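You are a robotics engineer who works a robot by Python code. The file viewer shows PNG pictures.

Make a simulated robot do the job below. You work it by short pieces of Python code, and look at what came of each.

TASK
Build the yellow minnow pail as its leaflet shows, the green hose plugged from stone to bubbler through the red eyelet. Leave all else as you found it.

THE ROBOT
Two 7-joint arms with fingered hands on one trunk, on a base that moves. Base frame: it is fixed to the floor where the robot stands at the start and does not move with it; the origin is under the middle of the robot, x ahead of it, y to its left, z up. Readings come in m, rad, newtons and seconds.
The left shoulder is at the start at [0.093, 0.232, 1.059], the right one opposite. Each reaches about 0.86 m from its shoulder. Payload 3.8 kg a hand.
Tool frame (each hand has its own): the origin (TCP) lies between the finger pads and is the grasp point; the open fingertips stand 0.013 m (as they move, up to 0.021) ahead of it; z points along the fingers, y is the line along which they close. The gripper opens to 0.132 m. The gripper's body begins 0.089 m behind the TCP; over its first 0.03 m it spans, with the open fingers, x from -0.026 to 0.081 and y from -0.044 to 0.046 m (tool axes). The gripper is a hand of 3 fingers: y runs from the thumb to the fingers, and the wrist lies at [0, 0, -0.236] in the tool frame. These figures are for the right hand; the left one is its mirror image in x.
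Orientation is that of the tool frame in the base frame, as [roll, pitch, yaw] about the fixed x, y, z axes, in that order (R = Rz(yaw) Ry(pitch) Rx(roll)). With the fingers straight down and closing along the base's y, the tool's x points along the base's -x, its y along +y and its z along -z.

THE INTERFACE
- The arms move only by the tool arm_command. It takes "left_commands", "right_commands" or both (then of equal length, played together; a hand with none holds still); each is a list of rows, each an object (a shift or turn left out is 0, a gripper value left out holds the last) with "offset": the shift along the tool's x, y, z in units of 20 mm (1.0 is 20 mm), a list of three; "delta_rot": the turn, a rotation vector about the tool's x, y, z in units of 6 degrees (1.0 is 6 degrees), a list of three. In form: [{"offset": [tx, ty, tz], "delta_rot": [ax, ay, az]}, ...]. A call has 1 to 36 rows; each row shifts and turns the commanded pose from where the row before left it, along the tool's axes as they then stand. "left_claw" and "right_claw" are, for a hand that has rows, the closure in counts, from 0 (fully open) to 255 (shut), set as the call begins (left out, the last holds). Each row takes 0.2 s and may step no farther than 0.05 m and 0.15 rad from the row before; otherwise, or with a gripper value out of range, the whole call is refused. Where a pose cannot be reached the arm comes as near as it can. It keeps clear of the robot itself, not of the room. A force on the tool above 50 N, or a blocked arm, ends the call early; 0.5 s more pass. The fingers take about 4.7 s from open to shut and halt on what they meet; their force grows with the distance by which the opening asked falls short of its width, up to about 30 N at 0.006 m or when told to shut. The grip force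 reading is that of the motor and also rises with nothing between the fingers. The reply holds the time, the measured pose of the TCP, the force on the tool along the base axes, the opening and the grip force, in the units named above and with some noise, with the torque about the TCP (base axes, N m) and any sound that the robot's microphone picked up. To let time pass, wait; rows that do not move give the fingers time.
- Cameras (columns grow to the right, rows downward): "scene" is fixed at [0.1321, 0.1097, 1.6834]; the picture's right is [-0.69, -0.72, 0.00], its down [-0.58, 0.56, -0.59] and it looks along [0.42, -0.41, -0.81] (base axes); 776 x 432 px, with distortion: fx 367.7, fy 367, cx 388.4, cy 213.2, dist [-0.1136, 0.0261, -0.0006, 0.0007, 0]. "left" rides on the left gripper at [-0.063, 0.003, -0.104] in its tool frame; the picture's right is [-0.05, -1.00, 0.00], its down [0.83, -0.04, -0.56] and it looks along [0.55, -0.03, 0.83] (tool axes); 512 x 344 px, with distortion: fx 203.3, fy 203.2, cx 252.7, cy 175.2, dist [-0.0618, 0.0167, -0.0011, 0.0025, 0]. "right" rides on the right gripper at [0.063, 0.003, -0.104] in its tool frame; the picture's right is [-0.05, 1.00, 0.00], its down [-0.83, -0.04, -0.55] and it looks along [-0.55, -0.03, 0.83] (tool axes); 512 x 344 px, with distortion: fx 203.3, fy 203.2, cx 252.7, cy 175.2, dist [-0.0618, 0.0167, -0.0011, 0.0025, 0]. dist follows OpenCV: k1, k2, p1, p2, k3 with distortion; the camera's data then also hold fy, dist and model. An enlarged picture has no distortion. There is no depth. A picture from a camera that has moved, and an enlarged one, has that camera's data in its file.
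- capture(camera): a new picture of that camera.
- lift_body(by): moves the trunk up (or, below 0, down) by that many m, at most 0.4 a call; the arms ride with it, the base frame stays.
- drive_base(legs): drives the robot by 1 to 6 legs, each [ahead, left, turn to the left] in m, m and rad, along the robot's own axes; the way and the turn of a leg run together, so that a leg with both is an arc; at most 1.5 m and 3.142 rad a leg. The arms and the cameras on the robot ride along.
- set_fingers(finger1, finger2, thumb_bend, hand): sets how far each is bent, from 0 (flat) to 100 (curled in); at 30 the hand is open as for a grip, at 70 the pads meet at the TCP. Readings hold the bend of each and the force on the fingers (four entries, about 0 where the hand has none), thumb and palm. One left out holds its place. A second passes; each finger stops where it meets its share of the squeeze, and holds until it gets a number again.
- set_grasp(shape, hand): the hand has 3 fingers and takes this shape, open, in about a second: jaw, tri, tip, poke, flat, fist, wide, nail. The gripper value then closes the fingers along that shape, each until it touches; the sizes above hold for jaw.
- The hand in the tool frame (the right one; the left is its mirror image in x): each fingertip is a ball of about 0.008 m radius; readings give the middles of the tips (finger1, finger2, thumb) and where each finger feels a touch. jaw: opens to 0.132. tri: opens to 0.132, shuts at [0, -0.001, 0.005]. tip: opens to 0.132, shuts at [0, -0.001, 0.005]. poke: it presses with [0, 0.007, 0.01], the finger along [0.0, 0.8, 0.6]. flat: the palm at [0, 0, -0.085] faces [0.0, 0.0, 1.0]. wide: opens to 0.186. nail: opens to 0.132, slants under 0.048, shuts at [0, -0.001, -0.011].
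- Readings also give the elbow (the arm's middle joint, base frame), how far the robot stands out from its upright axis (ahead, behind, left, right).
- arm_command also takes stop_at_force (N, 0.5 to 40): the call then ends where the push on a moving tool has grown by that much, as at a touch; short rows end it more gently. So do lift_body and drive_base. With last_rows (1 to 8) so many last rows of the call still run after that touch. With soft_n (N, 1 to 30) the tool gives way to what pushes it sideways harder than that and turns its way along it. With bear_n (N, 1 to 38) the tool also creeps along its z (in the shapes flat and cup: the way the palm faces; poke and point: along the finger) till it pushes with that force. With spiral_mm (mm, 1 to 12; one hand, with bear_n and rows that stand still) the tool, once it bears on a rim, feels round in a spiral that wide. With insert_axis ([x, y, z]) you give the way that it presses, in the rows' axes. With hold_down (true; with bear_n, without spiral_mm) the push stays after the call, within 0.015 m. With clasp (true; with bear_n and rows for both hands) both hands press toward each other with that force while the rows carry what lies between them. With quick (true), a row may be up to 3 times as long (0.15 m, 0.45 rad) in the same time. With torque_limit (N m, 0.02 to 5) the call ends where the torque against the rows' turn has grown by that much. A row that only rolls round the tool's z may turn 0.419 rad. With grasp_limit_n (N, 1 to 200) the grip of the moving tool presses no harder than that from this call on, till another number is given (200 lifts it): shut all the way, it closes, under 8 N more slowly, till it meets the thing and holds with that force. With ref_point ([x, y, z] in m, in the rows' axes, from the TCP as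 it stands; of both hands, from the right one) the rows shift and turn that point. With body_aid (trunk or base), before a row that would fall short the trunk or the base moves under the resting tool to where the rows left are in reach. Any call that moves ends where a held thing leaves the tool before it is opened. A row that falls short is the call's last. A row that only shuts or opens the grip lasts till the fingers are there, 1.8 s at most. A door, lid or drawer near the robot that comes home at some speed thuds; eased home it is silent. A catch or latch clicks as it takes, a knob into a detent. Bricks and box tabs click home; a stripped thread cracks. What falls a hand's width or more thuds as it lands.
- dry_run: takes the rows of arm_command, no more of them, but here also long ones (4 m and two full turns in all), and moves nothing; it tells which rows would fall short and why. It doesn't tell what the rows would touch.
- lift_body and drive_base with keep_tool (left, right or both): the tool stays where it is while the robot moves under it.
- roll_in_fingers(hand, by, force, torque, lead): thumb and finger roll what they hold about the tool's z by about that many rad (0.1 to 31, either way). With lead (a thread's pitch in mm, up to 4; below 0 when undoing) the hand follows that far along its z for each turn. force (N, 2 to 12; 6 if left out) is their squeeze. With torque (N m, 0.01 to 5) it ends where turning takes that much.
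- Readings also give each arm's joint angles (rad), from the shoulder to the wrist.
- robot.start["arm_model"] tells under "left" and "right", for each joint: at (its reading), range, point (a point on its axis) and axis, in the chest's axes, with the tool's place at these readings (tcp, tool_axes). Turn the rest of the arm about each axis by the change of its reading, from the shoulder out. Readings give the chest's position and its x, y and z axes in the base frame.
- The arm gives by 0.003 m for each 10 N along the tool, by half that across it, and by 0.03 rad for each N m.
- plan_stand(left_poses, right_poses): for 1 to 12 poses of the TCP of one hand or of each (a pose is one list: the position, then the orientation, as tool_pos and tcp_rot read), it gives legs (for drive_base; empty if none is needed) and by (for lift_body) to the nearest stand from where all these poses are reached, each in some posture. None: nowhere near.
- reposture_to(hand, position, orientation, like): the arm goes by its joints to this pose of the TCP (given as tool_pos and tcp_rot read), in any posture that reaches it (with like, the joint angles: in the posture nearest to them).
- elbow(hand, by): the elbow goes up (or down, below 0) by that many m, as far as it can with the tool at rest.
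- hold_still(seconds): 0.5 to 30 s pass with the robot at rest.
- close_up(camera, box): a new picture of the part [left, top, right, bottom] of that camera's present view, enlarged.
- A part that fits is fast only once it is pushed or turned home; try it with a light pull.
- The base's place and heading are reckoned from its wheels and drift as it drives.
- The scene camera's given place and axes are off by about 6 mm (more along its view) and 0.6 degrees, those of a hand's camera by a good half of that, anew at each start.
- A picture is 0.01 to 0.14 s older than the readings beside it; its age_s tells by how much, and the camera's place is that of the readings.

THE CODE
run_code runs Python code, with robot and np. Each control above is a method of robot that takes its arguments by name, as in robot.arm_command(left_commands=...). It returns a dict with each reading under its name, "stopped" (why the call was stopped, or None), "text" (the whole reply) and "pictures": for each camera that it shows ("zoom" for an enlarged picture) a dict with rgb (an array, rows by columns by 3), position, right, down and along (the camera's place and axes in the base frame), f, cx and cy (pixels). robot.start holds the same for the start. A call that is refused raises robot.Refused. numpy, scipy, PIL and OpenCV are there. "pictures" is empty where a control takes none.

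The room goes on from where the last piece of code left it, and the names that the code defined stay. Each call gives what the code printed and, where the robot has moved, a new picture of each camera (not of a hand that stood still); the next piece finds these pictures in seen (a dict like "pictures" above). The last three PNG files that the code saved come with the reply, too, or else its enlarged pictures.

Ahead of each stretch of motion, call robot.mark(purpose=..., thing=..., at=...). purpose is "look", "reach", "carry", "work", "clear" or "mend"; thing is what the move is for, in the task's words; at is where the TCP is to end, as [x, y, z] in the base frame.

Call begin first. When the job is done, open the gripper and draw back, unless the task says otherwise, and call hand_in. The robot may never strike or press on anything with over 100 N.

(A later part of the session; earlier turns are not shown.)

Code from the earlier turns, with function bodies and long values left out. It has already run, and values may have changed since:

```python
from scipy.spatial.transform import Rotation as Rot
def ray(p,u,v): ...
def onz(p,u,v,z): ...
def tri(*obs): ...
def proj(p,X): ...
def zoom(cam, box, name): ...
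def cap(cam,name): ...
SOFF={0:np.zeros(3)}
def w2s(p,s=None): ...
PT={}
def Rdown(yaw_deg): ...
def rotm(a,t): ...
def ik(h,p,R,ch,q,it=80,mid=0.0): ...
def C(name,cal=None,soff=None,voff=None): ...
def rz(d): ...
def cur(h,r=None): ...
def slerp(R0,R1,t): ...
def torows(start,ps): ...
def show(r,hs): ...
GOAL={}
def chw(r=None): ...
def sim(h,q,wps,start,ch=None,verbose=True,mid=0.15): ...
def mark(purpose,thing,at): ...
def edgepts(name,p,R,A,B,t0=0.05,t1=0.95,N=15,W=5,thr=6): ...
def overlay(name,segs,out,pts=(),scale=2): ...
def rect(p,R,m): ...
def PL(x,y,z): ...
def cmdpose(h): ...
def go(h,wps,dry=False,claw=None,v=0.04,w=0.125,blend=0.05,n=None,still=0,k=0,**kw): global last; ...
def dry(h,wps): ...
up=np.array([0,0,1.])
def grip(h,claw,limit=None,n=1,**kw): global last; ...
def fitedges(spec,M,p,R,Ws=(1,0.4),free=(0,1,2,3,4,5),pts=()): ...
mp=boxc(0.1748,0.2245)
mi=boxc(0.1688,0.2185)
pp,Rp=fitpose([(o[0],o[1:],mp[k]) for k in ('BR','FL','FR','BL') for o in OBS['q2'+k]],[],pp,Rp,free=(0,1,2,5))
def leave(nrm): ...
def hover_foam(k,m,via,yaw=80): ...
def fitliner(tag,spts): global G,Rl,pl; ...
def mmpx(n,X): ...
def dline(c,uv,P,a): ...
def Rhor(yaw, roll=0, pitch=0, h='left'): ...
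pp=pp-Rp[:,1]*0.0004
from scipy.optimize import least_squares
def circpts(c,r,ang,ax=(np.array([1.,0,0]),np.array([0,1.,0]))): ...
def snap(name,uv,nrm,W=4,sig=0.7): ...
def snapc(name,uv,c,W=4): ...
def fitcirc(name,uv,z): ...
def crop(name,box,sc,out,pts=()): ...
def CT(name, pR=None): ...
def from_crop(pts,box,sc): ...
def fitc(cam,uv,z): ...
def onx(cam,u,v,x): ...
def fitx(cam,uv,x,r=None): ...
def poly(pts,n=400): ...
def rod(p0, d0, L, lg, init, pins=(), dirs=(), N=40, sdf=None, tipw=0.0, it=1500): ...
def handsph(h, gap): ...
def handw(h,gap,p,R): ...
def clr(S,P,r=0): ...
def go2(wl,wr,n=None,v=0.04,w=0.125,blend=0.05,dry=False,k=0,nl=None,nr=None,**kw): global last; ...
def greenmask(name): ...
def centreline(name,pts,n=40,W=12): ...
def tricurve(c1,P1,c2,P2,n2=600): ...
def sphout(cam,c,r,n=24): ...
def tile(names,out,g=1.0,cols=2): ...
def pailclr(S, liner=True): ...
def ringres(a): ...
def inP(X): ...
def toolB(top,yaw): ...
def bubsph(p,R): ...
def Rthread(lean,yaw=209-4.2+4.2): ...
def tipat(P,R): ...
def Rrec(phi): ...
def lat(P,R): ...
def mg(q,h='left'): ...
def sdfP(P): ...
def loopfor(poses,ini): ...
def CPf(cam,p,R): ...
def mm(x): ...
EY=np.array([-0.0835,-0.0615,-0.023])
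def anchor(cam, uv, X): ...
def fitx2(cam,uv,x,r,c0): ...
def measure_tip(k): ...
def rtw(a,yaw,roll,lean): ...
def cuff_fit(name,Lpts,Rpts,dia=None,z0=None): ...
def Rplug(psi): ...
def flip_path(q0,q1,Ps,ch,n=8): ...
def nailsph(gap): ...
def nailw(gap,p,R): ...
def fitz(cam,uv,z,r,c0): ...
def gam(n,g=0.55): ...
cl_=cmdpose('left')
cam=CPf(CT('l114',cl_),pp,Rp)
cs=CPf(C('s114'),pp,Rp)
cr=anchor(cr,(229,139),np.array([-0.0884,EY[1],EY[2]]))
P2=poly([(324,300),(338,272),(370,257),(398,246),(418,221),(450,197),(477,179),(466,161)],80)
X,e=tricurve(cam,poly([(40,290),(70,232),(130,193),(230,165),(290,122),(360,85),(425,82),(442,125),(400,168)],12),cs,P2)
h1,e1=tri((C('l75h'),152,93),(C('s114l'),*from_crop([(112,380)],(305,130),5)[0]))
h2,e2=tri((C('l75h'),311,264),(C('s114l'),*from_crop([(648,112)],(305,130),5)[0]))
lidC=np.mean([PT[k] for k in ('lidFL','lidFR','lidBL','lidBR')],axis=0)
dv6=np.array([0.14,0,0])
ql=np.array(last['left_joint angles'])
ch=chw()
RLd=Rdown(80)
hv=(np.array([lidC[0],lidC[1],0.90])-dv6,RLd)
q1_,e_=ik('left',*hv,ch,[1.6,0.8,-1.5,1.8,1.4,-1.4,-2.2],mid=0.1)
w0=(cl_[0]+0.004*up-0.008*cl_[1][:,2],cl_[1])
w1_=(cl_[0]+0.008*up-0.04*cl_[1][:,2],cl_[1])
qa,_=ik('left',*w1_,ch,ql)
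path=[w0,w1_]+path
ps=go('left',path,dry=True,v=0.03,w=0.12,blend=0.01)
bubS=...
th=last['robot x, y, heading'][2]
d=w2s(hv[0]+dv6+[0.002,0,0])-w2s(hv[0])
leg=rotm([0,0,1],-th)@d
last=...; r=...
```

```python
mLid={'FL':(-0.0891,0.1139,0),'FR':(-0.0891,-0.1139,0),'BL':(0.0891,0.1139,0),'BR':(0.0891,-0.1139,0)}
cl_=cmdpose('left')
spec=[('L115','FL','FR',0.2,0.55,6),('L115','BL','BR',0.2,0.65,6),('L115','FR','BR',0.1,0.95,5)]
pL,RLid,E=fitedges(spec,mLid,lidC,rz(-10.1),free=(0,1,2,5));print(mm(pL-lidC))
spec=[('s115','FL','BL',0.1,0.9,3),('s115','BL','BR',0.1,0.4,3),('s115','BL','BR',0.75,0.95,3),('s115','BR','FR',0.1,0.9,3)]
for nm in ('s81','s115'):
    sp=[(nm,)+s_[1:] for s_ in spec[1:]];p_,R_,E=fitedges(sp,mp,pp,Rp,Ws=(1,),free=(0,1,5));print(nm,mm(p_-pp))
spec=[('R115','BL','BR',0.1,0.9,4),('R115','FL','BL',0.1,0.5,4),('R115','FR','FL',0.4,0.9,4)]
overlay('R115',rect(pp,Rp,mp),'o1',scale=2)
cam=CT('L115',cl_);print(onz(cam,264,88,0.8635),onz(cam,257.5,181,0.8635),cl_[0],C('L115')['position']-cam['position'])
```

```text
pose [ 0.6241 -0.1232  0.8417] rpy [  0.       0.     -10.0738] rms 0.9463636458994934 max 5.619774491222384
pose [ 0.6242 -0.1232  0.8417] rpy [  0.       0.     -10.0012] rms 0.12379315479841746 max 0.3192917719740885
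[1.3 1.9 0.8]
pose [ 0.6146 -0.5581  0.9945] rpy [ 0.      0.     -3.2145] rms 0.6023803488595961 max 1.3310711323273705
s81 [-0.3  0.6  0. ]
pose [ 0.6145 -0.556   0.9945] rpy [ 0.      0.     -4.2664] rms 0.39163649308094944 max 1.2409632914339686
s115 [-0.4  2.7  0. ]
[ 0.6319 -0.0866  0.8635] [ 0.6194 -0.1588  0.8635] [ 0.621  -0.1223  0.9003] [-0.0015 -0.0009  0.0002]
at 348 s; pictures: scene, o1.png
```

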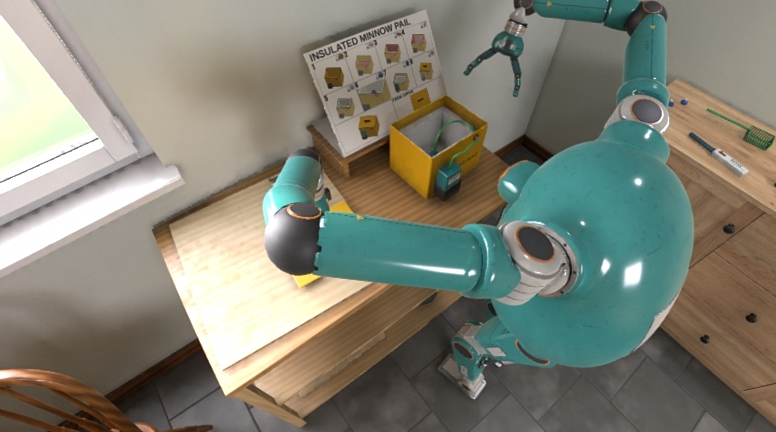

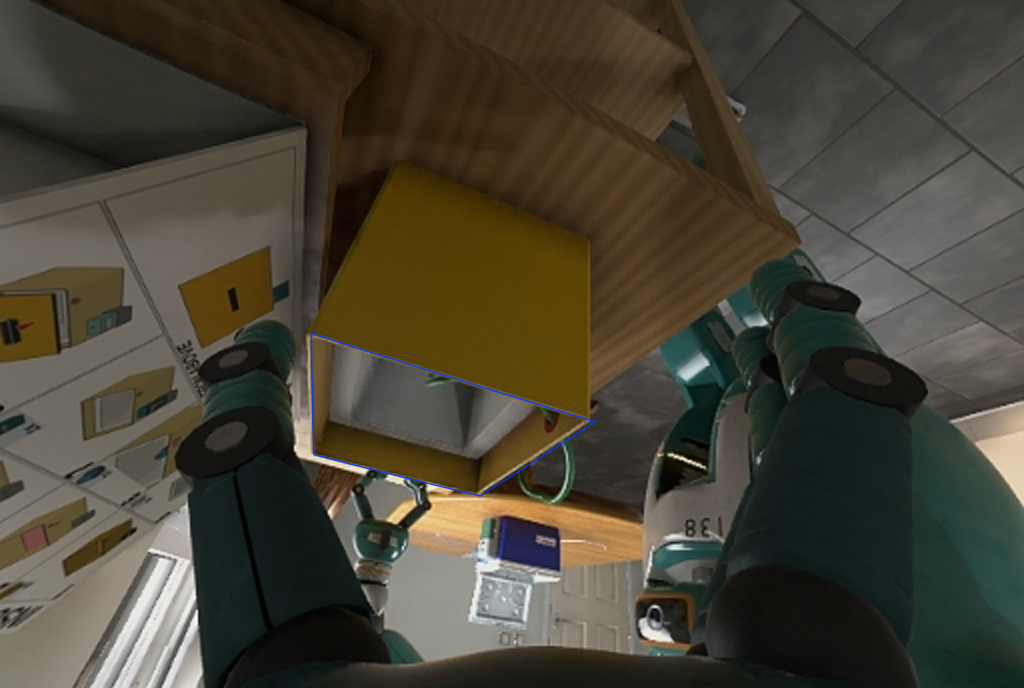

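```python
gL=np.array([0.6246,-0.1226,0.843])
r=go('left',[(gL+0.025*up,RLd),(gL,RLd)],v=0.012,blend=0.01,claw=200)
zoom('left',[196,100,316,220],'l116')
if max(r['left_finger forces'])<0.5:
    r=grip('left',255,limit=14)
    cap('left','L116')
```

```text
t 349.5 stopped: None
left p [ 0.6242 -0.123   0.843 ] F [-0.3, 0.4, -0.1] T [0.01, 0.0, -0.01] gap 0.0267 grip 0.0 bend [66.0, 67.0, 50.0] ff [0.0, 0.0, 0.0, 0.1, 0.0, 0.0] 
  tips [[-0.0113, 0.0225, -0.0113], [0.0118, 0.0217, -0.0112], [-0.0004, -0.023, -0.0121]] q [1.773, 1.23, -1.977, 1.67, 1.778, -0.969, -2.642] elbow [0.4054, 0.0191, 1.241]
  > left joints allow a turn about the tool's z of: [0.349, -5.76]
  > stops so far: 1
  err mm [-0.3681 -0.3556  0.    ] deg [-0.0357 -0.2027  0.049 ] track [-0.3681 -0.3556  0.    ]
t 351.0 stopped: None
left p [ 0.624  -0.1231  0.8429] F [0.3, 0.4, 0.2] T [-0.04, 0.03, -0.04] gap 0.0129 grip 13.8 bend [72.0, 73.0, 56.0] ff [4.5, 5.5, 0.1, 0.0, 10.1, 0.0] 
  tips [[-0.0125, 0.0133, -0.0111], [0.0122, 0.0128, -0.0128], [-0.0002, -0.0146, -0.0138]] q [1.773, 1.23, -1.977, 1.672, 1.777, -0.969, -2.642] elbow [0.4054, 0.0191, 1.241]
  > left_mean force: [-0.08, -0.2, 0.13]
  > left_touch: [[-0.0129, 0.0069, -0.0112], [0.0106, 0.0071, -0.0112], [0.0, -0.0096, -0.0122]]
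  > right_mean force: [-0.25, 0.08, 0.05]
  > left joints allow a turn about the tool's z of: [0.349, -5.76]
  > stops so far: 1
at 351 s; pictures: scene, left, l116.png, L116.png
```

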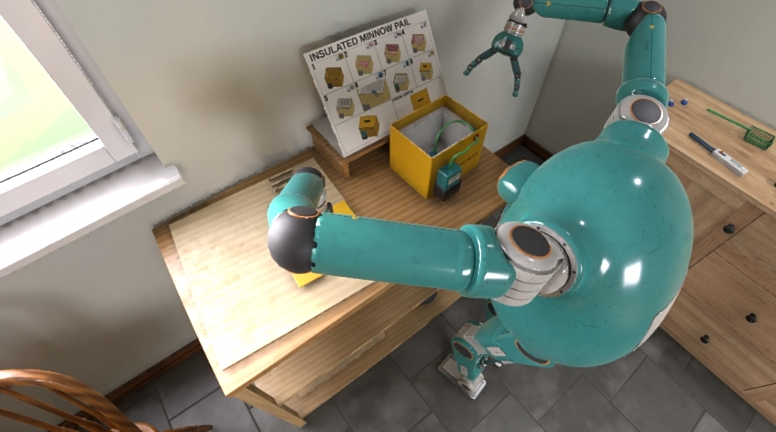

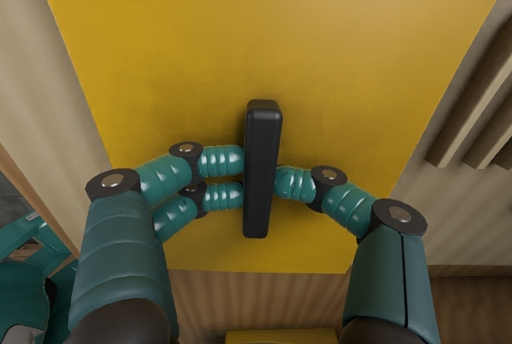

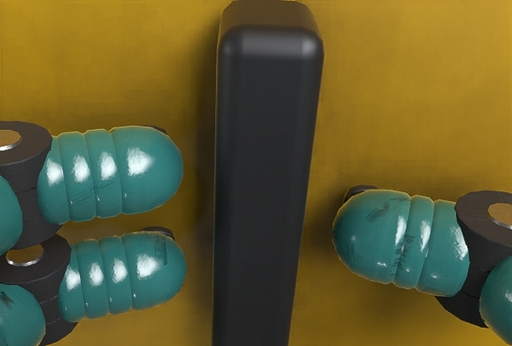

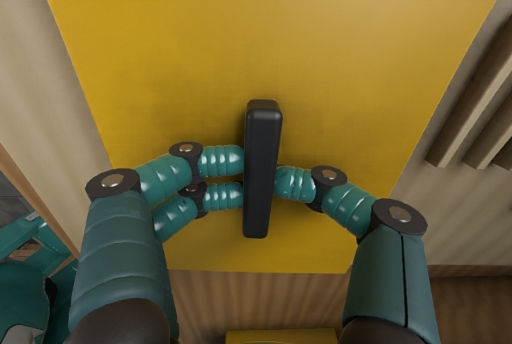

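```python
cl_=cmdpose('left')
def lidfit(name,pR,p0,R0,free=(0,1,2,5)):
    E=[]
    C_=globals()['C']
    globals()['C']=lambda n,**k: CT(n,pR)
    try:
        spec=[(name,'FL','FR',0.25,0.52,5),(name,'BL','BR',0.25,0.62,5),(name,'FR','BR',0.12,0.95,5)]
        return fitedges(spec,mLid,p0,R0,free=free)[:2]
    finally: globals()['C']=C_
pL,RLid=lidfit('L116',cl_,np.array([0.6256,-0.1227,0.8417]),rz(-10))
GLp=cl_[1].T@(pL-cl_[0]);GLR=cl_[1].T@RLid;print(mm(GLp))
def toolL(P,yaw):
    R=rz(yaw)@GLR.T;return (np.array(P)-R@GLp,R)
tgt=pp+np.array([0.002,0.002,0])
wps=[toolL(pL+np.array([-0.002,-0.005,0.09]),-10),toolL([0.622,-0.27,1.05],-7),toolL(tgt+[0.003,0.02,0.055],-4.2),toolL(tgt+0.026*up,-4.2)]
sim('left',np.array(last['left_joint angles']),wps+[toolL(tgt,-4.2)],cl_,chw())
go('left',wps+[toolL(tgt,-4.2)],dry=True,v=0.03,blend=0.06)
ps=go('left',wps,dry=True,v=0.028,blend=0.06);print([tuple(np.round(x[0][1:],3)) for x in ps][4:])
mark('carry','lid',toolL(tgt+0.003*up,-4.2)[0])
r=go('left',wps,v=0.028,blend=0.06)
cap('left','L117');cap('right','R117');zoom('right',[140,150,320,271],'r117');zoom('scene',[380,80,510,170],'s117')
```

```text
pose [ 0.6272 -0.122   0.8415] rpy [  0.       0.     -10.0216] rms 0.15007730211240944 max 0.36705873839494746
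pose [ 0.6272 -0.122   0.8415] rpy [  0.       0.     -10.0688] rms 0.16980919499135227 max 0.4304997245778371
[-1.5 -1.8  0.9]
   [ 0.623 -0.128  0.932] [ 1.87  1.34 -1.83  1.73  1.82 -1.2  -2.64] 0.0 elbow [0.39 0.02 1.27]
   [ 0.62  -0.271  1.051] [ 2.01  1.11 -1.56  1.72  1.93 -1.48 -2.28] 0.0 elbow [ 0.43 -0.04  1.3 ]
   [ 0.618 -0.538  1.05 ] [ 2.09  0.37 -1.45  1.18  1.93 -1.54 -1.99] 0.0 elbow [ 0.49 -0.27  1.29]
   [ 0.615 -0.558  1.021] [ 2.06  0.3  -1.46  1.15  1.89 -1.51 -1.98] 0.0 elbow [ 0.49 -0.29  1.27]
   [ 0.615 -0.558  0.995] [ 2.02  0.29 -1.48  1.16  1.86 -1.47 -1.96] 0.0 elbow [ 0.49 -0.28  1.25]
22 rows every row is in reach
left fingertips at the last pose, as now bent (base frame): [[0.603, -0.533, 1.007], [0.601, -0.557, 1.008], [0.63, -0.546, 1.009]]
22 rows every row is in reach
left fingertips at the last pose, as now bent (base frame): [[0.603, -0.533, 1.032], [0.602, -0.557, 1.033], [0.63, -0.546, 1.034]]
[(np.float64(-0.155), np.float64(0.952)), (np.float64(-0.175), np.float64(0.971)), (np.float64(-0.196), np.float64(0.988)), (np.float64(-0.217), np.float64(1.006)), (np.float64(-0.238), np.float64(1.023)), (np.float64(-0.262), np.float64(1.036)), (np.float64(-0.288), np.float64(1.045)), (np.float64(-0.315), np.float64(1.05)), (np.float64(-0.342), np.float64(1.051)), (np.float64(-0.369), np.float64(1.051)), (np.float64(-0.397), np.float64(1.051)), (np.float64(-0.424), np.float64(1.051)), (np.float64(-0.451), np.float64(1.051)), (np.float64(-0.479), np.float64(1.051)), (np.float64(-0.506), np.float64(1.049)), (np.float64(-0.533), np.float64(1.045)), (np.float64(-0.551), np.float64(1.032)), (np.float64(-0.558), np.float64(1.021))]
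t 355.9 stopped: None
left p [ 0.6157 -0.5582  1.0218] F [-0.5, -0.1, -1.4] T [-0.01, -0.01, 0.01] gap 0.0117 grip 14.4 bend [72.0, 73.0, 56.0] ff [5.1, 6.2, 0.1, 0.0, 11.3, 0.1] 
  tips [[-0.0125, 0.0133, -0.0111], [0.0122, 0.0128, -0.0128], [-0.0005, -0.0159, -0.0118]] q [2.211, 0.297, -1.726, 1.15, 2.15, -1.344, -2.049] elbow [0.4745, -0.2891, 1.3089]
  > left_touch: [[-0.0119, 0.0078, -0.011], [0.0111, 0.0073, -0.011], [0.0005, -0.0091, -0.0118]]
  > left joints allow a turn about the tool's z of: [1.047, -5.411]
  > stops so far: 1
  err mm [ 0.7268 -0.084   0.3513] deg [-0.1114 -0.0423  0.09  ] track [ 0.7268 -0.084   0.3513]
at 356 s; pictures: scene, left, R117.png, r117.png, s117.png
```

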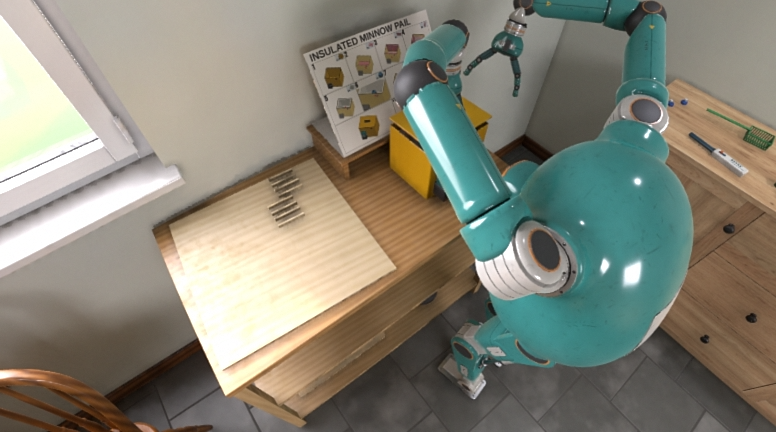

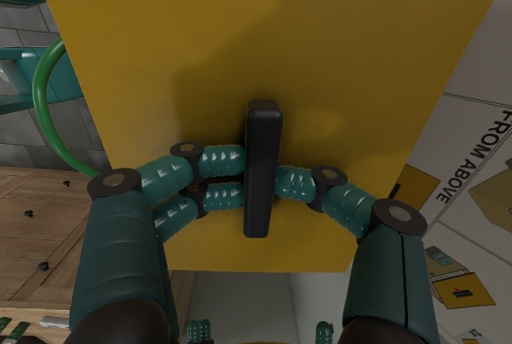

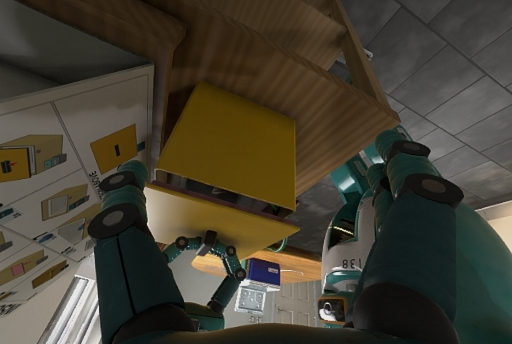

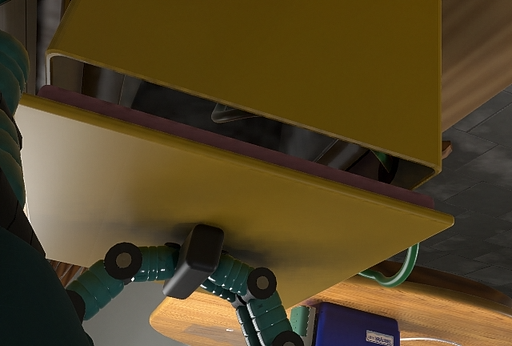

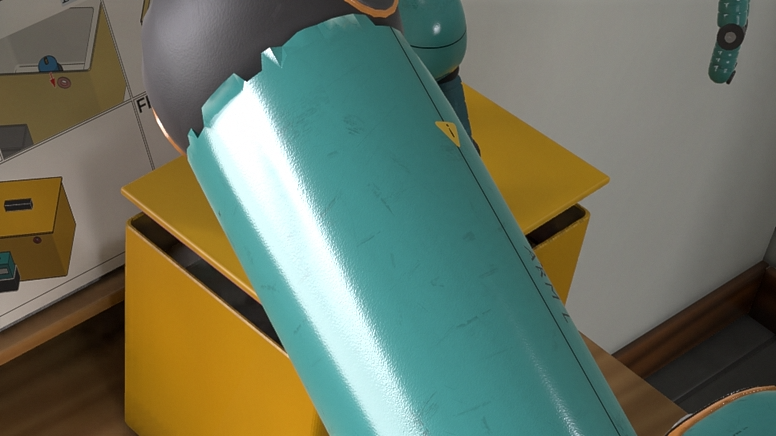

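```python
zoom('right',[135,148,221,206],'r118a');zoom('right',[235,185,321,243],'r118b');zoom('scene',[380,105,425,150],'s118a');zoom('scene',[462,100,502,140],'s118b')
tile(['r118a','r118b'],'t1',0.6,2)
crop(gam('s118a',0.7),(280,110,500,330),4,'c1');crop(gam('s118b',0.7),(280,110,500,330),4,'c2')
cl_=cmdpose('left');pL2,RL2=lidfit('L117',cl_,cl_[0]+cl_[1]@GLp,cl_[1]@GLR);print(inP(pL2))
```

```text
tile 512 346
pose [ 0.6161 -0.557   1.0195] rpy [-0.019   0.0264 -3.3332] rms 0.17160907107385967 max 0.43079739413486867
pose [ 0.6161 -0.5569  1.0195] rpy [-0.019   0.0264 -3.3162] rms 0.1694194984358316 max 0.40271081515468765
[ 1.1  1.9 25. ]
at 356 s; pictures: scene, t1.png, c1.png, c2.png
```

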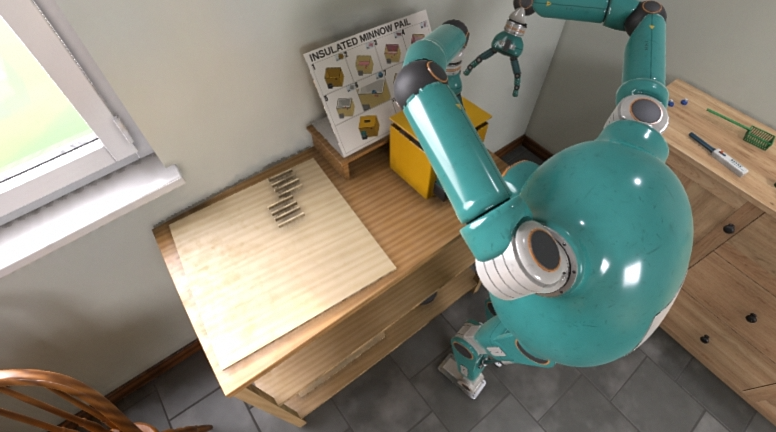

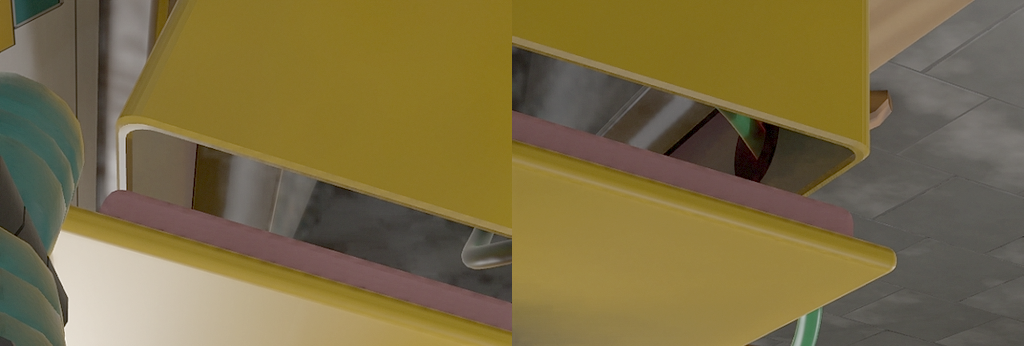

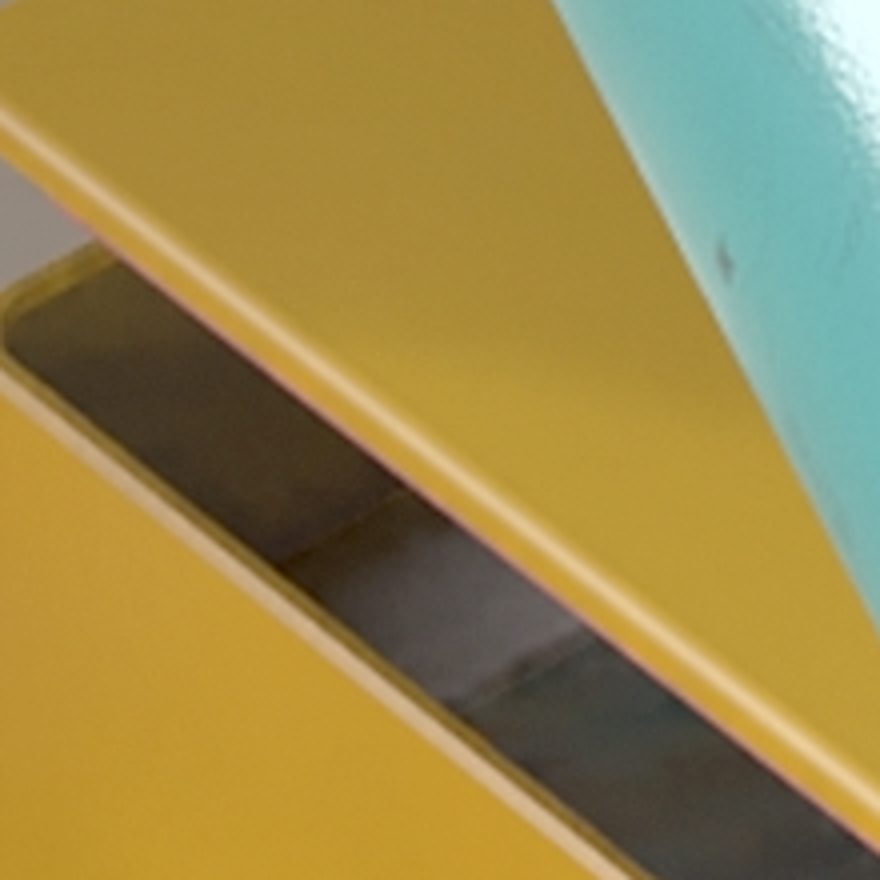

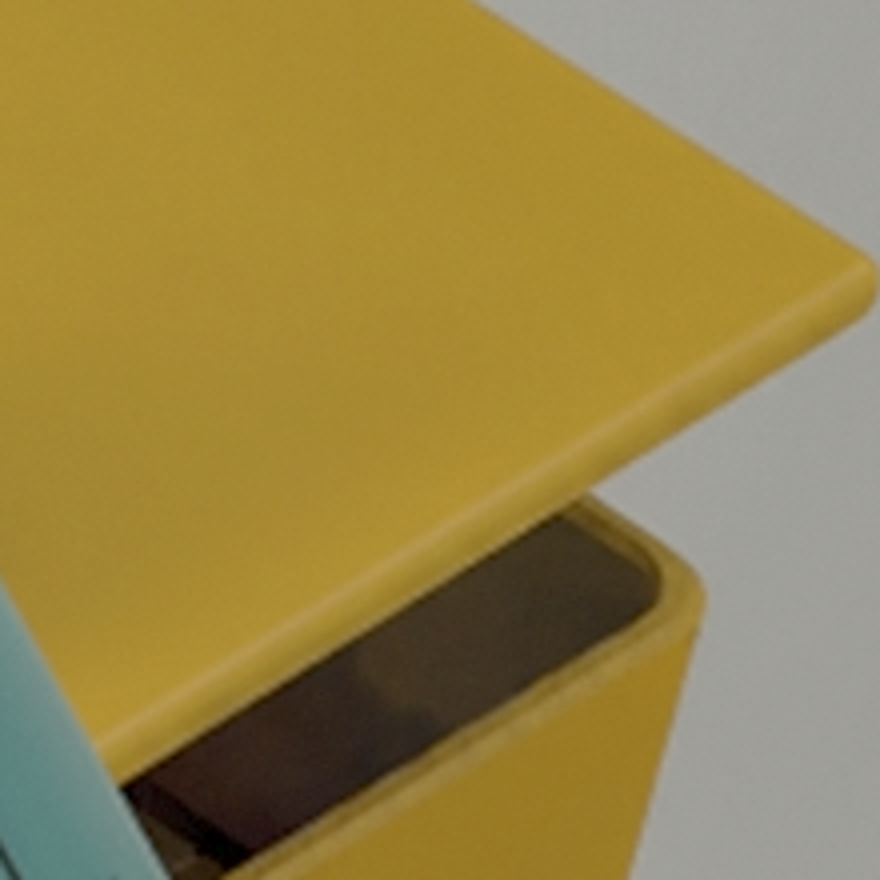

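```python
fc=lambda pts: from_crop(pts,(280,110),4)
def sn(name,pts,W=2.0):
    pts=np.array(pts,float);P=np.linspace(pts[0],pts[-1],6);d=pts[-1]-pts[0];d/=np.linalg.norm(d);return snap(name,P,np.tile([-d[1],d[0]],(6,1)),W)
def ed(m,a,b,z=0,ins=0):
    A,B=np.array(m[a],float),np.array(m[b],float);A[:2]-=np.sign(A[:2])*ins;B[:2]-=np.sign(B[:2])*ins;return A+z*up,B+z*up
Ep=[('s118a',fc([(30,365),(650,878)]),ed(mi,'FL','BL')),('s118b',fc([(640,612),(225,878)]),ed(mi,'FL','FR')),('s118b',fc([(595,495),(680,562)]),ed(mp,'FR','BR',0,0.0005)),('s118a',fc([(20,280),(90,243)]),ed(mp,'BL','BR',0,0.0005)),
    ('r118a',[(145,129),(505,233)],ed(mi,'FR','BR')),('r118b',[(5,46),(330,147)],ed(mi,'FR','BR')),('r118b',[(340,161),(295,192)],ed(mi,'FL','FR')),('r118a',[(127,142),(127,185)],ed(mi,'BL','BR'))]
El=[('s118b',fc([(470,2),(850,245)]),ed(mLid,'FR','BR')),('s118b',fc([(850,328),(600,484)]),ed(mLid,'FL','FR',-0.0034)),('s117',[(128,184),(180,156)],ed(mLid,'BL','BR')),('s118a',fc([(2,157),(45,195)]),ed(mLid,'FL','BL',-0.0034)),
    ('r118a',[(78,209),(505,333)],ed(mLid,'FR','BR',-0.0034)),('r118b',[(5,141),(335,232)],ed(mLid,'FR','BR',-0.0034)),('r118b',[(370,277),(240,342)],ed(mLid,'FL','FR'))]
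Ep=[(n,sn(n,p_),e) for n,p_,e in Ep];El=[(n,sn(n,p_),e) for n,p_,e in El]
cams={n:CPf(C(n),pp,Rp) for n in ('s118a','s118b','s117','r118a','r118b')}
camL=CPf(CT('L117',cl_),pp,Rp)
EL2=[]
C_=C;C=lambda n,**k: CT(n,cl_)
for a,b,t0,t1 in (('FL','FR',0.25,0.52),('BL','BR',0.25,0.62),('FR','BR',0.12,0.95)): EL2+=edgepts('L117',pL2,RL2,mLid[a],mLid[b],t0,t1,N=8,W=3)
C=C_
def eres(o,d,A,B):
    nn=np.cross(d,B-A);return 1000*(A-o)@nn/np.linalg.norm(nn)
def res(x,split=False):
    # x: pail yaw; scene offset(3); right offset(3); lid p(3), rot(3); left offset(3)
    r=[];Rq=rz(x[0]);Rl=Rot.from_rotvec(np.radians(x[10:13])).as_matrix();pl=x[7:10]/1000
    for E,f in ((Ep,lambda P:Rq@P),(El,lambda P:pl+Rl@P)):
        for n,uv,(A,B) in E:
            off=(x[1:4] if n[0]=='s' else x[4:7])/1000
            for q in uv: o,d=ray(cams[n],*q);r.append(eres(o+off,d,f(A),f(B)))
    for n,uv,A,B in EL2: o,d=ray(camL,*uv);r.append(eres(o+x[13:16]/1000,d,pl+Rl@A,pl+Rl@B))
    return np.r_[r,x[1:7]*0.15,x[13:16]*0.15]
s=least_squares(res,np.r_[np.zeros(7),1,2,25,0,0,0.9,0,0,0],loss='soft_l1',f_scale=0.3)
print('pail yaw',s.x[0],'scene',s.x[1:4],'right',s.x[4:7],'\nlid',s.x[7:10],s.x[10:13],'left',s.x[13:16]);print(np.round(s.fun[:90].reshape(-1,6).mean(1),2),np.std(s.fun))
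c=dict(cams['r118a']);c['position']=c['position']+s.x[4:7]/1000;c2=dict(cams['r118b']);c2['position']=c2['position']+s.x[4:7]/1000
zb=s.x[9]/1000-0.0135
print('plug',[mm(onz(c,*uv,zb)) for uv in ((120,191),(511,301),(102,203))],[mm(onz(c2,*uv,zb)) for uv in ((0,110),(335,209),(342,216))])
```

```text
pail yaw -0.2588484748017382 scene [ 4.6543 -4.3207 -4.4291] right [-3.2558  2.8467 -2.2358] 
lid [-0.7279 -1.3674 25.9926] [0.2437 0.157  0.516 ] left [-1.8608 -2.0866  1.0861]
[ 0.17 -0.02 -0.08  0.12  0.03 -0.19 -0.13  0.02  0.03 -0.03 -0.08 -0.11
  0.16  0.09  0.18] 0.22889263206833999
plug [array([  80. , -106.5,   12.5]), array([   7.9, -107.9,   12.5]), array([ 83.2, -99.9,  12.5])] [array([  -8.5, -107.3,   12.5]), array([ -82.3, -106.6,   12.5]), array([ -85.3, -104.4,   12.5])]
at 356 s; pictures: none, as the robot has not moved
```

```python
Rn=Rp@Rot.from_rotvec(np.radians([-0.15,-0.1,-0.75])).as_matrix()@Rp.T@cl_[1];t=cl_[0]+Rp@np.array([0.0007,0.0013,0])
ps=[((cl_[0]+t)/2-0.003*up,slerp(cl_[1],Rn,0.5))]+[(t-z*up,Rn) for z in (0.006,0.009,0.011,0.013,0.015,0.017,0.019,0.021,0.023,0.025,0.027)]
r=robot.arm_command(left_commands=torows(cl_,ps),stop_at_force=3.5);last=r;show(r,['left'])
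print(mm(Rp.T@(cmdpose('left')[0]-cl_[0])))
zoom('right',[140,150,320,271],'r119');zoom('scene',[380,80,510,170],'s119')
```

```text
t 358.8 stopped: stopped in row 12 (left hand): the force on the tool changed by as much as was asked; the commanded pose now lies on the row's line, as far along as the tool got
left p [ 0.6167 -0.5577  1.0009] F [0.9, 0.1, 1.2] T [-0.04, -0.01, -0.02] gap 0.012 grip 14.2 bend [73.0, 73.0, 56.0] ff [5.5, 6.6, 0.0, 0.1, 11.9, 0.1] 
  tips [[-0.0125, 0.0133, -0.0111], [0.0127, 0.0118, -0.0119], [-0.0005, -0.0159, -0.0118]] q [2.185, 0.29, -1.752, 1.164, 2.14, -1.302, -2.058] elbow [0.4755, -0.287, 1.2991]
  > left_touch: [[-0.0118, 0.0072, -0.011], [0.0118, 0.0069, -0.0109], [0.0002, -0.0092, -0.0127]]
  > left joints allow a turn about the tool's z of: [1.047, -5.411]
  > stops so far: 1
  > stopped in row 12 (left hand): the force on the tool changed by as much as was asked; the commanded pose now lies on the row's line, as far along as the tool got
[  0.6   1.8 -20.7]
at 359 s; pictures: scene, left, r119.png, s119.png
```

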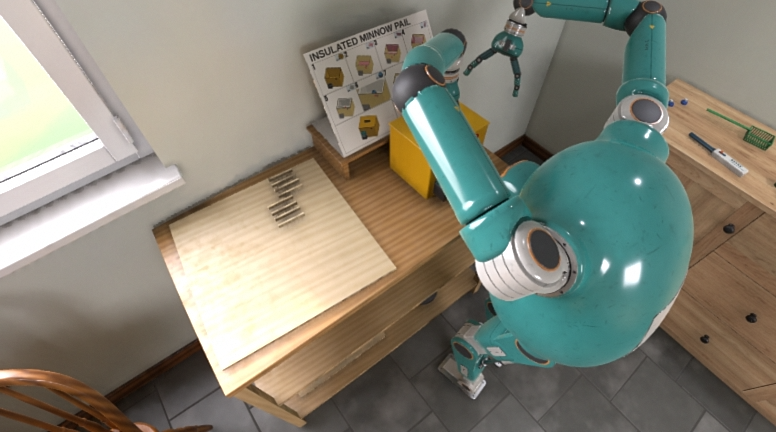

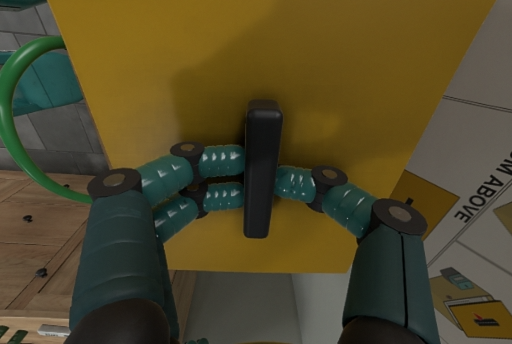

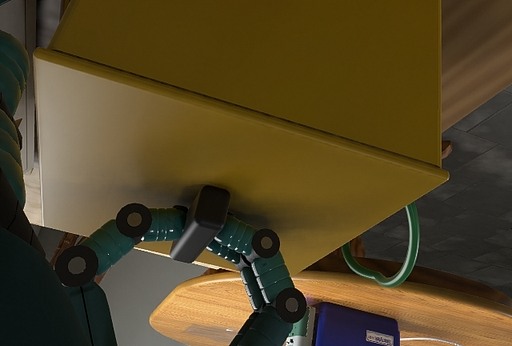

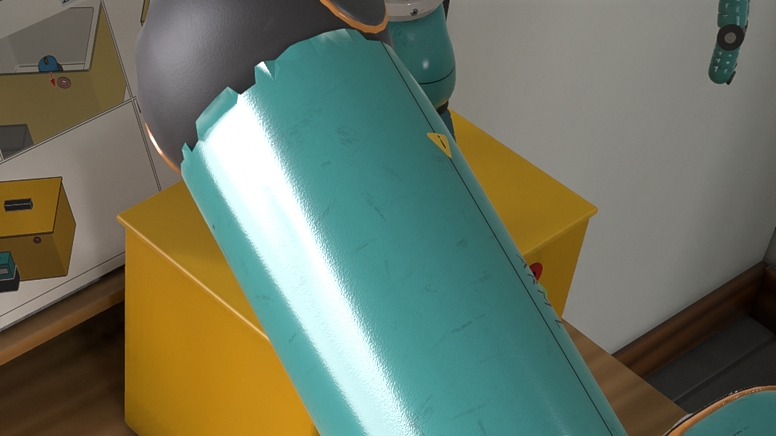

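```python
print(cur('left'))
print(cmdpose('left'))
zoom('right',[140,150,320,271],'r120')
zoom('scene',[380,80,510,210],'s120')
cap('left','l120')
```

```text
(array([ 0.6167, -0.5577,  1.0009]), array([[-0.0816, -0.9967,  0.0013],
       [-0.9967,  0.0816, -0.0031],
       [ 0.003 , -0.0016, -1.    ]]))
(array([ 0.6152, -0.5563,  1.0001]), array([[-0.0849, -0.9964,  0.0018],
       [-0.9964,  0.0849, -0.0035],
       [ 0.0033, -0.0021, -1.    ]]))
at 359 s; pictures: scene, r120.png, s120.png, l120.png
```

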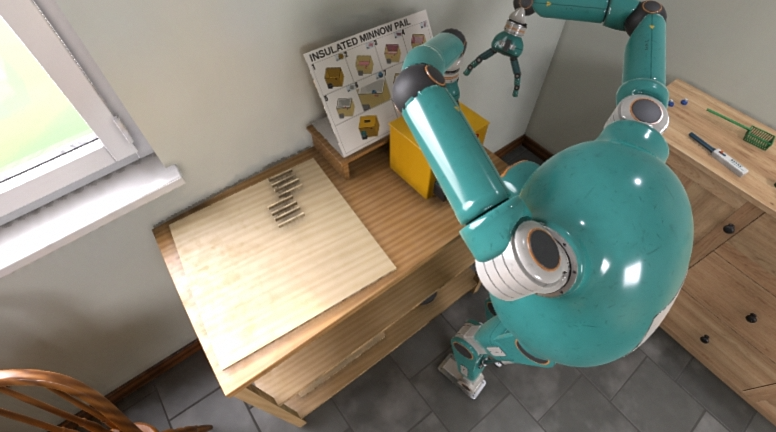

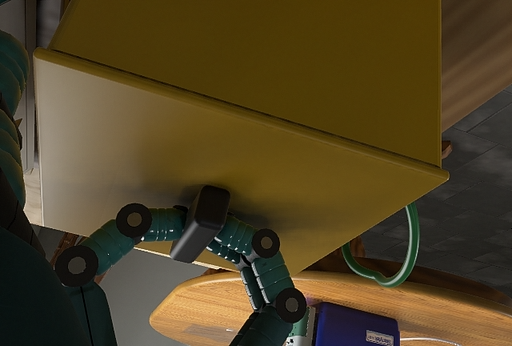

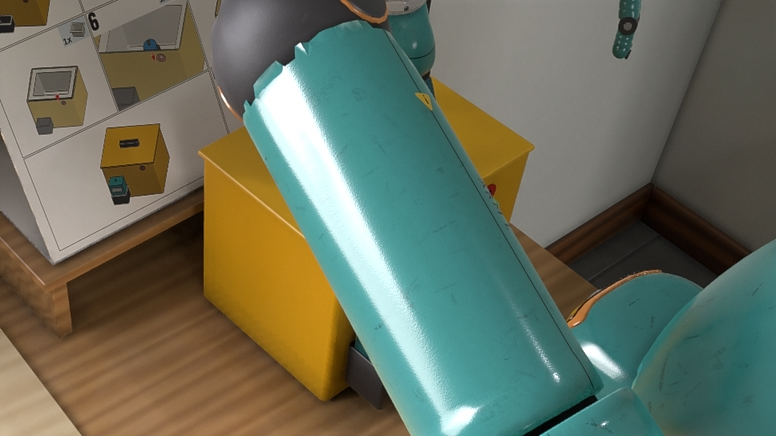

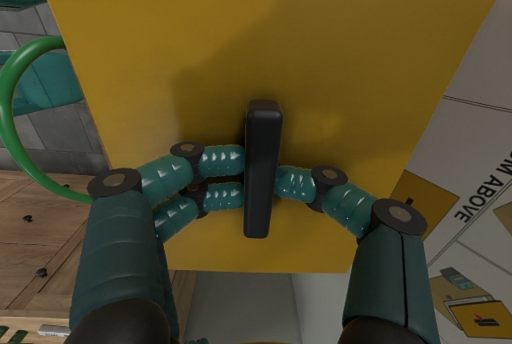

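```python
show(last,['left'])
zoom('right',[145,160,205,200],'r121')
zoom('right',[250,190,310,230],'r122')
tile(['r121','r122'],'t121',0.55)
print(GOAL['left'])
```

```text
t 358.8 stopped: stopped in row 12 (left hand): the force on the tool changed by as much as was asked; the commanded pose now lies on the row's line, as far along as the tool got
left p [ 0.6167 -0.5577  1.0009] F [0.9, 0.1, 1.2] T [-0.04, -0.01, -0.02] gap 0.012 grip 14.2 bend [73.0, 73.0, 56.0] ff [5.5, 6.6, 0.0, 0.1, 11.9, 0.1] 
  tips [[-0.0125, 0.0133, -0.0111], [0.0127, 0.0118, -0.0119], [-0.0005, -0.0159, -0.0118]] q [2.185, 0.29, -1.752, 1.164, 2.14, -1.302, -2.058] elbow [0.4755, -0.287, 1.2991]
  > left_touch: [[-0.0118, 0.0072, -0.011], [0.0118, 0.0069, -0.0109], [0.0002, -0.0092, -0.0127]]
  > left joints allow a turn about the tool's z of: [1.047, -5.411]
  > stops so far: 1
  > stopped in row 12 (left hand): the force on the tool changed by as much as was asked; the commanded pose now lies on the row's line, as far along as the tool got
tile 512 346
(array([ 0.6149, -0.5581,  1.0214]), array([[-0.0722, -0.9974,  0.0007],
       [-0.9974,  0.0722, -0.0002],
       [ 0.0001, -0.0007, -1.    ]]))
at 359 s; pictures: r121.png, r122.png, t121.png
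```

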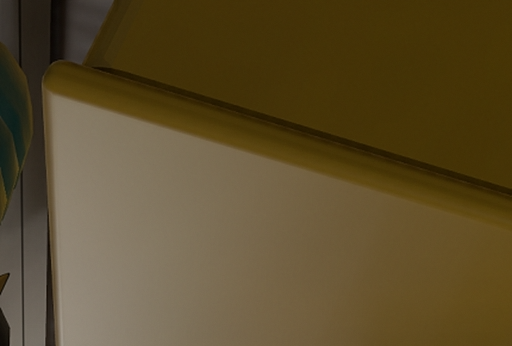

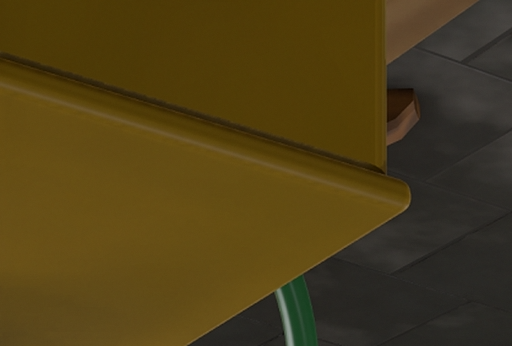

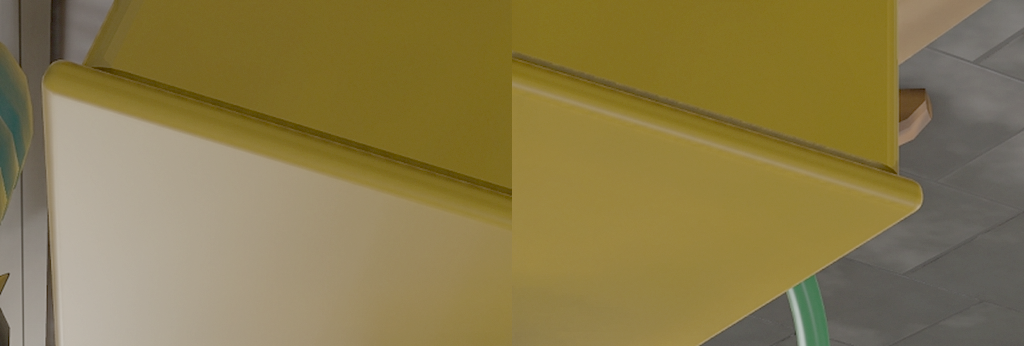

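```python
p0,R0=cur('left')
mark('work','lid',p0-np.array([0,0,0.002]))
r=robot.arm_command(left_commands=[{'offset':[0,0,0.05]}]*5,stop_at_force=7);last=r;show(r,['left'])
print(1000*(cur('left')[0]-p0))
zoom('right',[145,160,205,200],'r123')
zoom('right',[250,190,310,230],'r124')
tile(['r121','r122','r123','r124'],'t123',0.55)
```

```text
t 360.5 stopped: stopped in row 5 (left hand): the force on the tool changed by as much as was asked; the commanded pose now lies on the row's line, as far along as the tool got
left p [ 0.6166 -0.5577  1.0007] F [-0.6, 0.5, 1.2] T [0.0, 0.01, -0.03] gap 0.0121 grip 14.2 bend [72.0, 73.0, 56.0] ff [5.0, 6.8, 0.0, 0.0, 11.6, 0.1] 
  tips [[-0.0125, 0.0133, -0.0111], [0.0127, 0.0118, -0.0119], [-0.0004, -0.0154, -0.0128]] q [2.183, 0.29, -1.749, 1.164, 2.135, -1.304, -2.056] elbow [0.4779, -0.2872, 1.3008]
  > left_touch: [[-0.0125, 0.0075, -0.0105], [0.0107, 0.0066, -0.011], [0.0001, -0.0097, -0.0124]]
  > left joints allow a turn about the tool's z of: [1.047, -5.411]
  > stops so far: 1
  > stopped in row 5 (left hand): the force on the tool changed by as much as was asked; the commanded pose now lies on the row's line, as far along as the tool got
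[-0.1    0.001 -0.2  ]
tile 512 346
at 360 s; pictures: scene, r123.png, r124.png, t123.png
```

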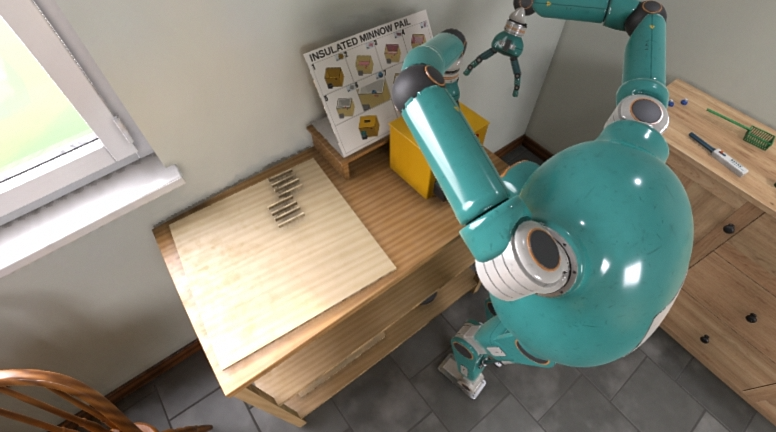

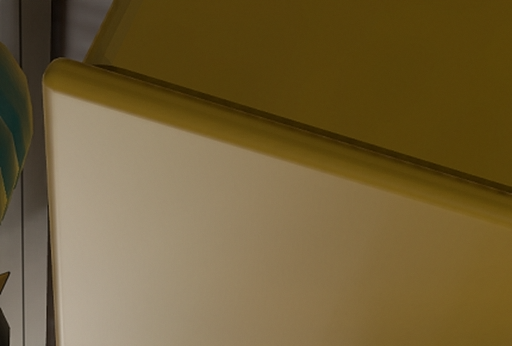

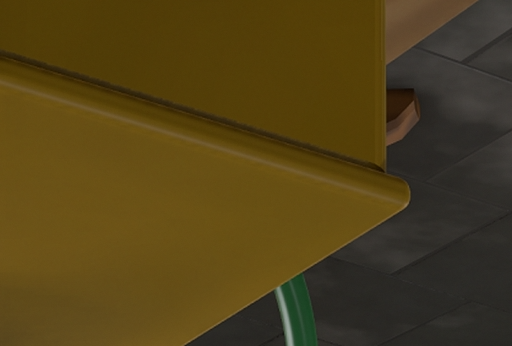

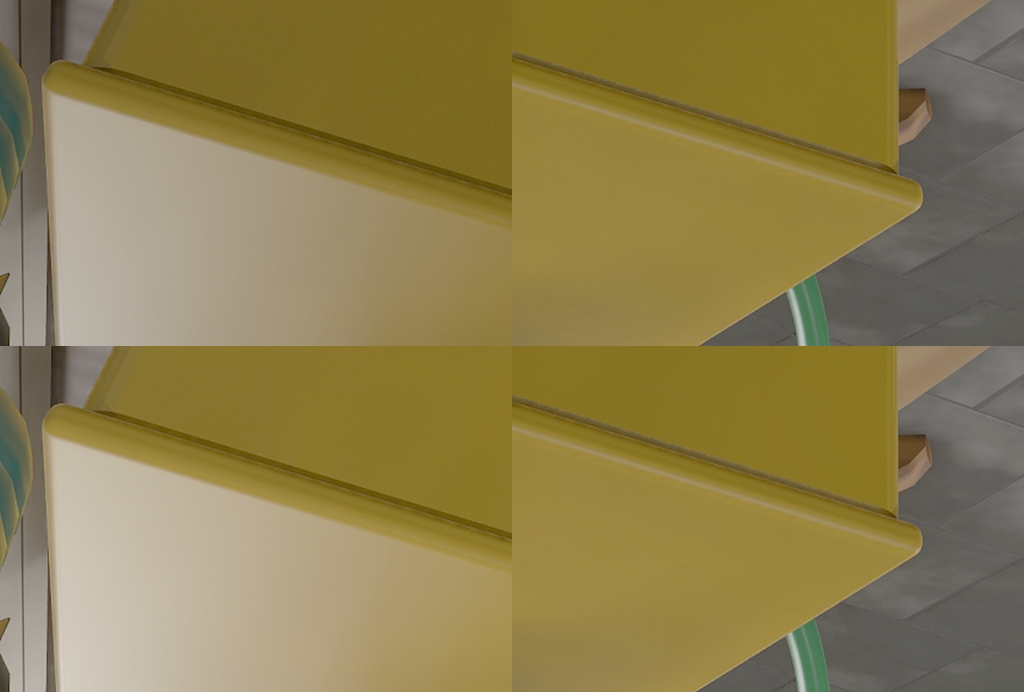

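```python
p0,R0=cur('left')
for g in (0.012,0.02,0.03,0.035,0.04):
    S=nailw(g,p0,R0);print(g,(S[:,2]-S[:,3]).min())
GOAL['left']=(p0,R0)
for tgt in [(0.50,-0.22,1.07),(0.55,-0.22,1.07),(0.52,-0.15,1.07)]:
    ps=go('left',[(p0+np.array([0,0,0.07]),R0),(np.array(tgt),R0)],dry=True)
```

```text
0.012 0.9995069066758607
0.02 0.9995914605829287
0.03 0.9997424830095255
0.035 0.9998368325432226
0.04 0.9999431831273539
12 rows every row is in reach
left fingertips at the last pose, as now bent (base frame): [[0.485, -0.196, 1.081], [0.484, -0.22, 1.082], [0.513, -0.21, 1.083]]
12 rows every row is in reach
left fingertips at the last pose, as now bent (base frame): [[0.535, -0.195, 1.081], [0.534, -0.219, 1.082], [0.563, -0.209, 1.083]]
14 rows every row is in reach
left fingertips at the last pose, as now bent (base frame): [[0.505, -0.126, 1.081], [0.504, -0.15, 1.082], [0.533, -0.14, 1.083]]
at 360 s; pictures: scene
```

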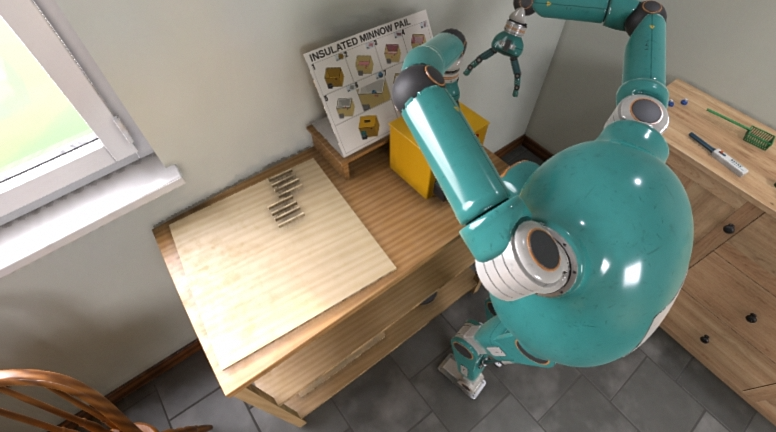

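```python
tgt=np.array([0.53,-0.18,1.07])
sim('left',np.array(last['left_joint angles']),[(p0+np.array([0,0,0.07]),R0),(tgt,R0)],(p0,R0))
mark('clear','lid',tgt)
r=grip('left',190,limit=200)
cap('left','l125')
zoom('right',[140,150,320,271],'r125')
```

```text
[ 0.617 -0.558  1.071] [ 2.23  0.31 -1.61  1.08  2.12 -1.48 -2.07] 0.0 elbow [ 0.47 -0.3   1.32]
   [ 0.53 -0.18  1.07] [ 1.98  1.51 -1.48  2.08  1.95 -1.55 -2.27] 0.0 elbow [0.33 0.05 1.3 ]
t 361.8 stopped: None
left p [ 0.6166 -0.5573  1.0004] F [-0.6, -1.0, -0.4] T [0.0, 0.03, -0.01] gap 0.0315 grip 0.0 bend [65.0, 65.0, 46.0] ff [0.1, 0.0, 0.1, 0.0, 0.1, 0.1] 
  tips [[-0.0117, 0.0244, -0.0115], [0.012, 0.024, -0.0104], [-0.0004, -0.0255, -0.0127]] q [2.182, 0.29, -1.749, 1.164, 2.135, -1.304, -2.056] elbow [0.4779, -0.2872, 1.3008]
  > left_mean force: [0.12, -0.23, 0.66]
  > right_mean force: [-0.18, 0.13, -0.11]
  > left joints allow a turn about the tool's z of: [1.047, -5.411]
  > stops so far: 1
at 362 s; pictures: scene, left, l125.png, r125.png
```

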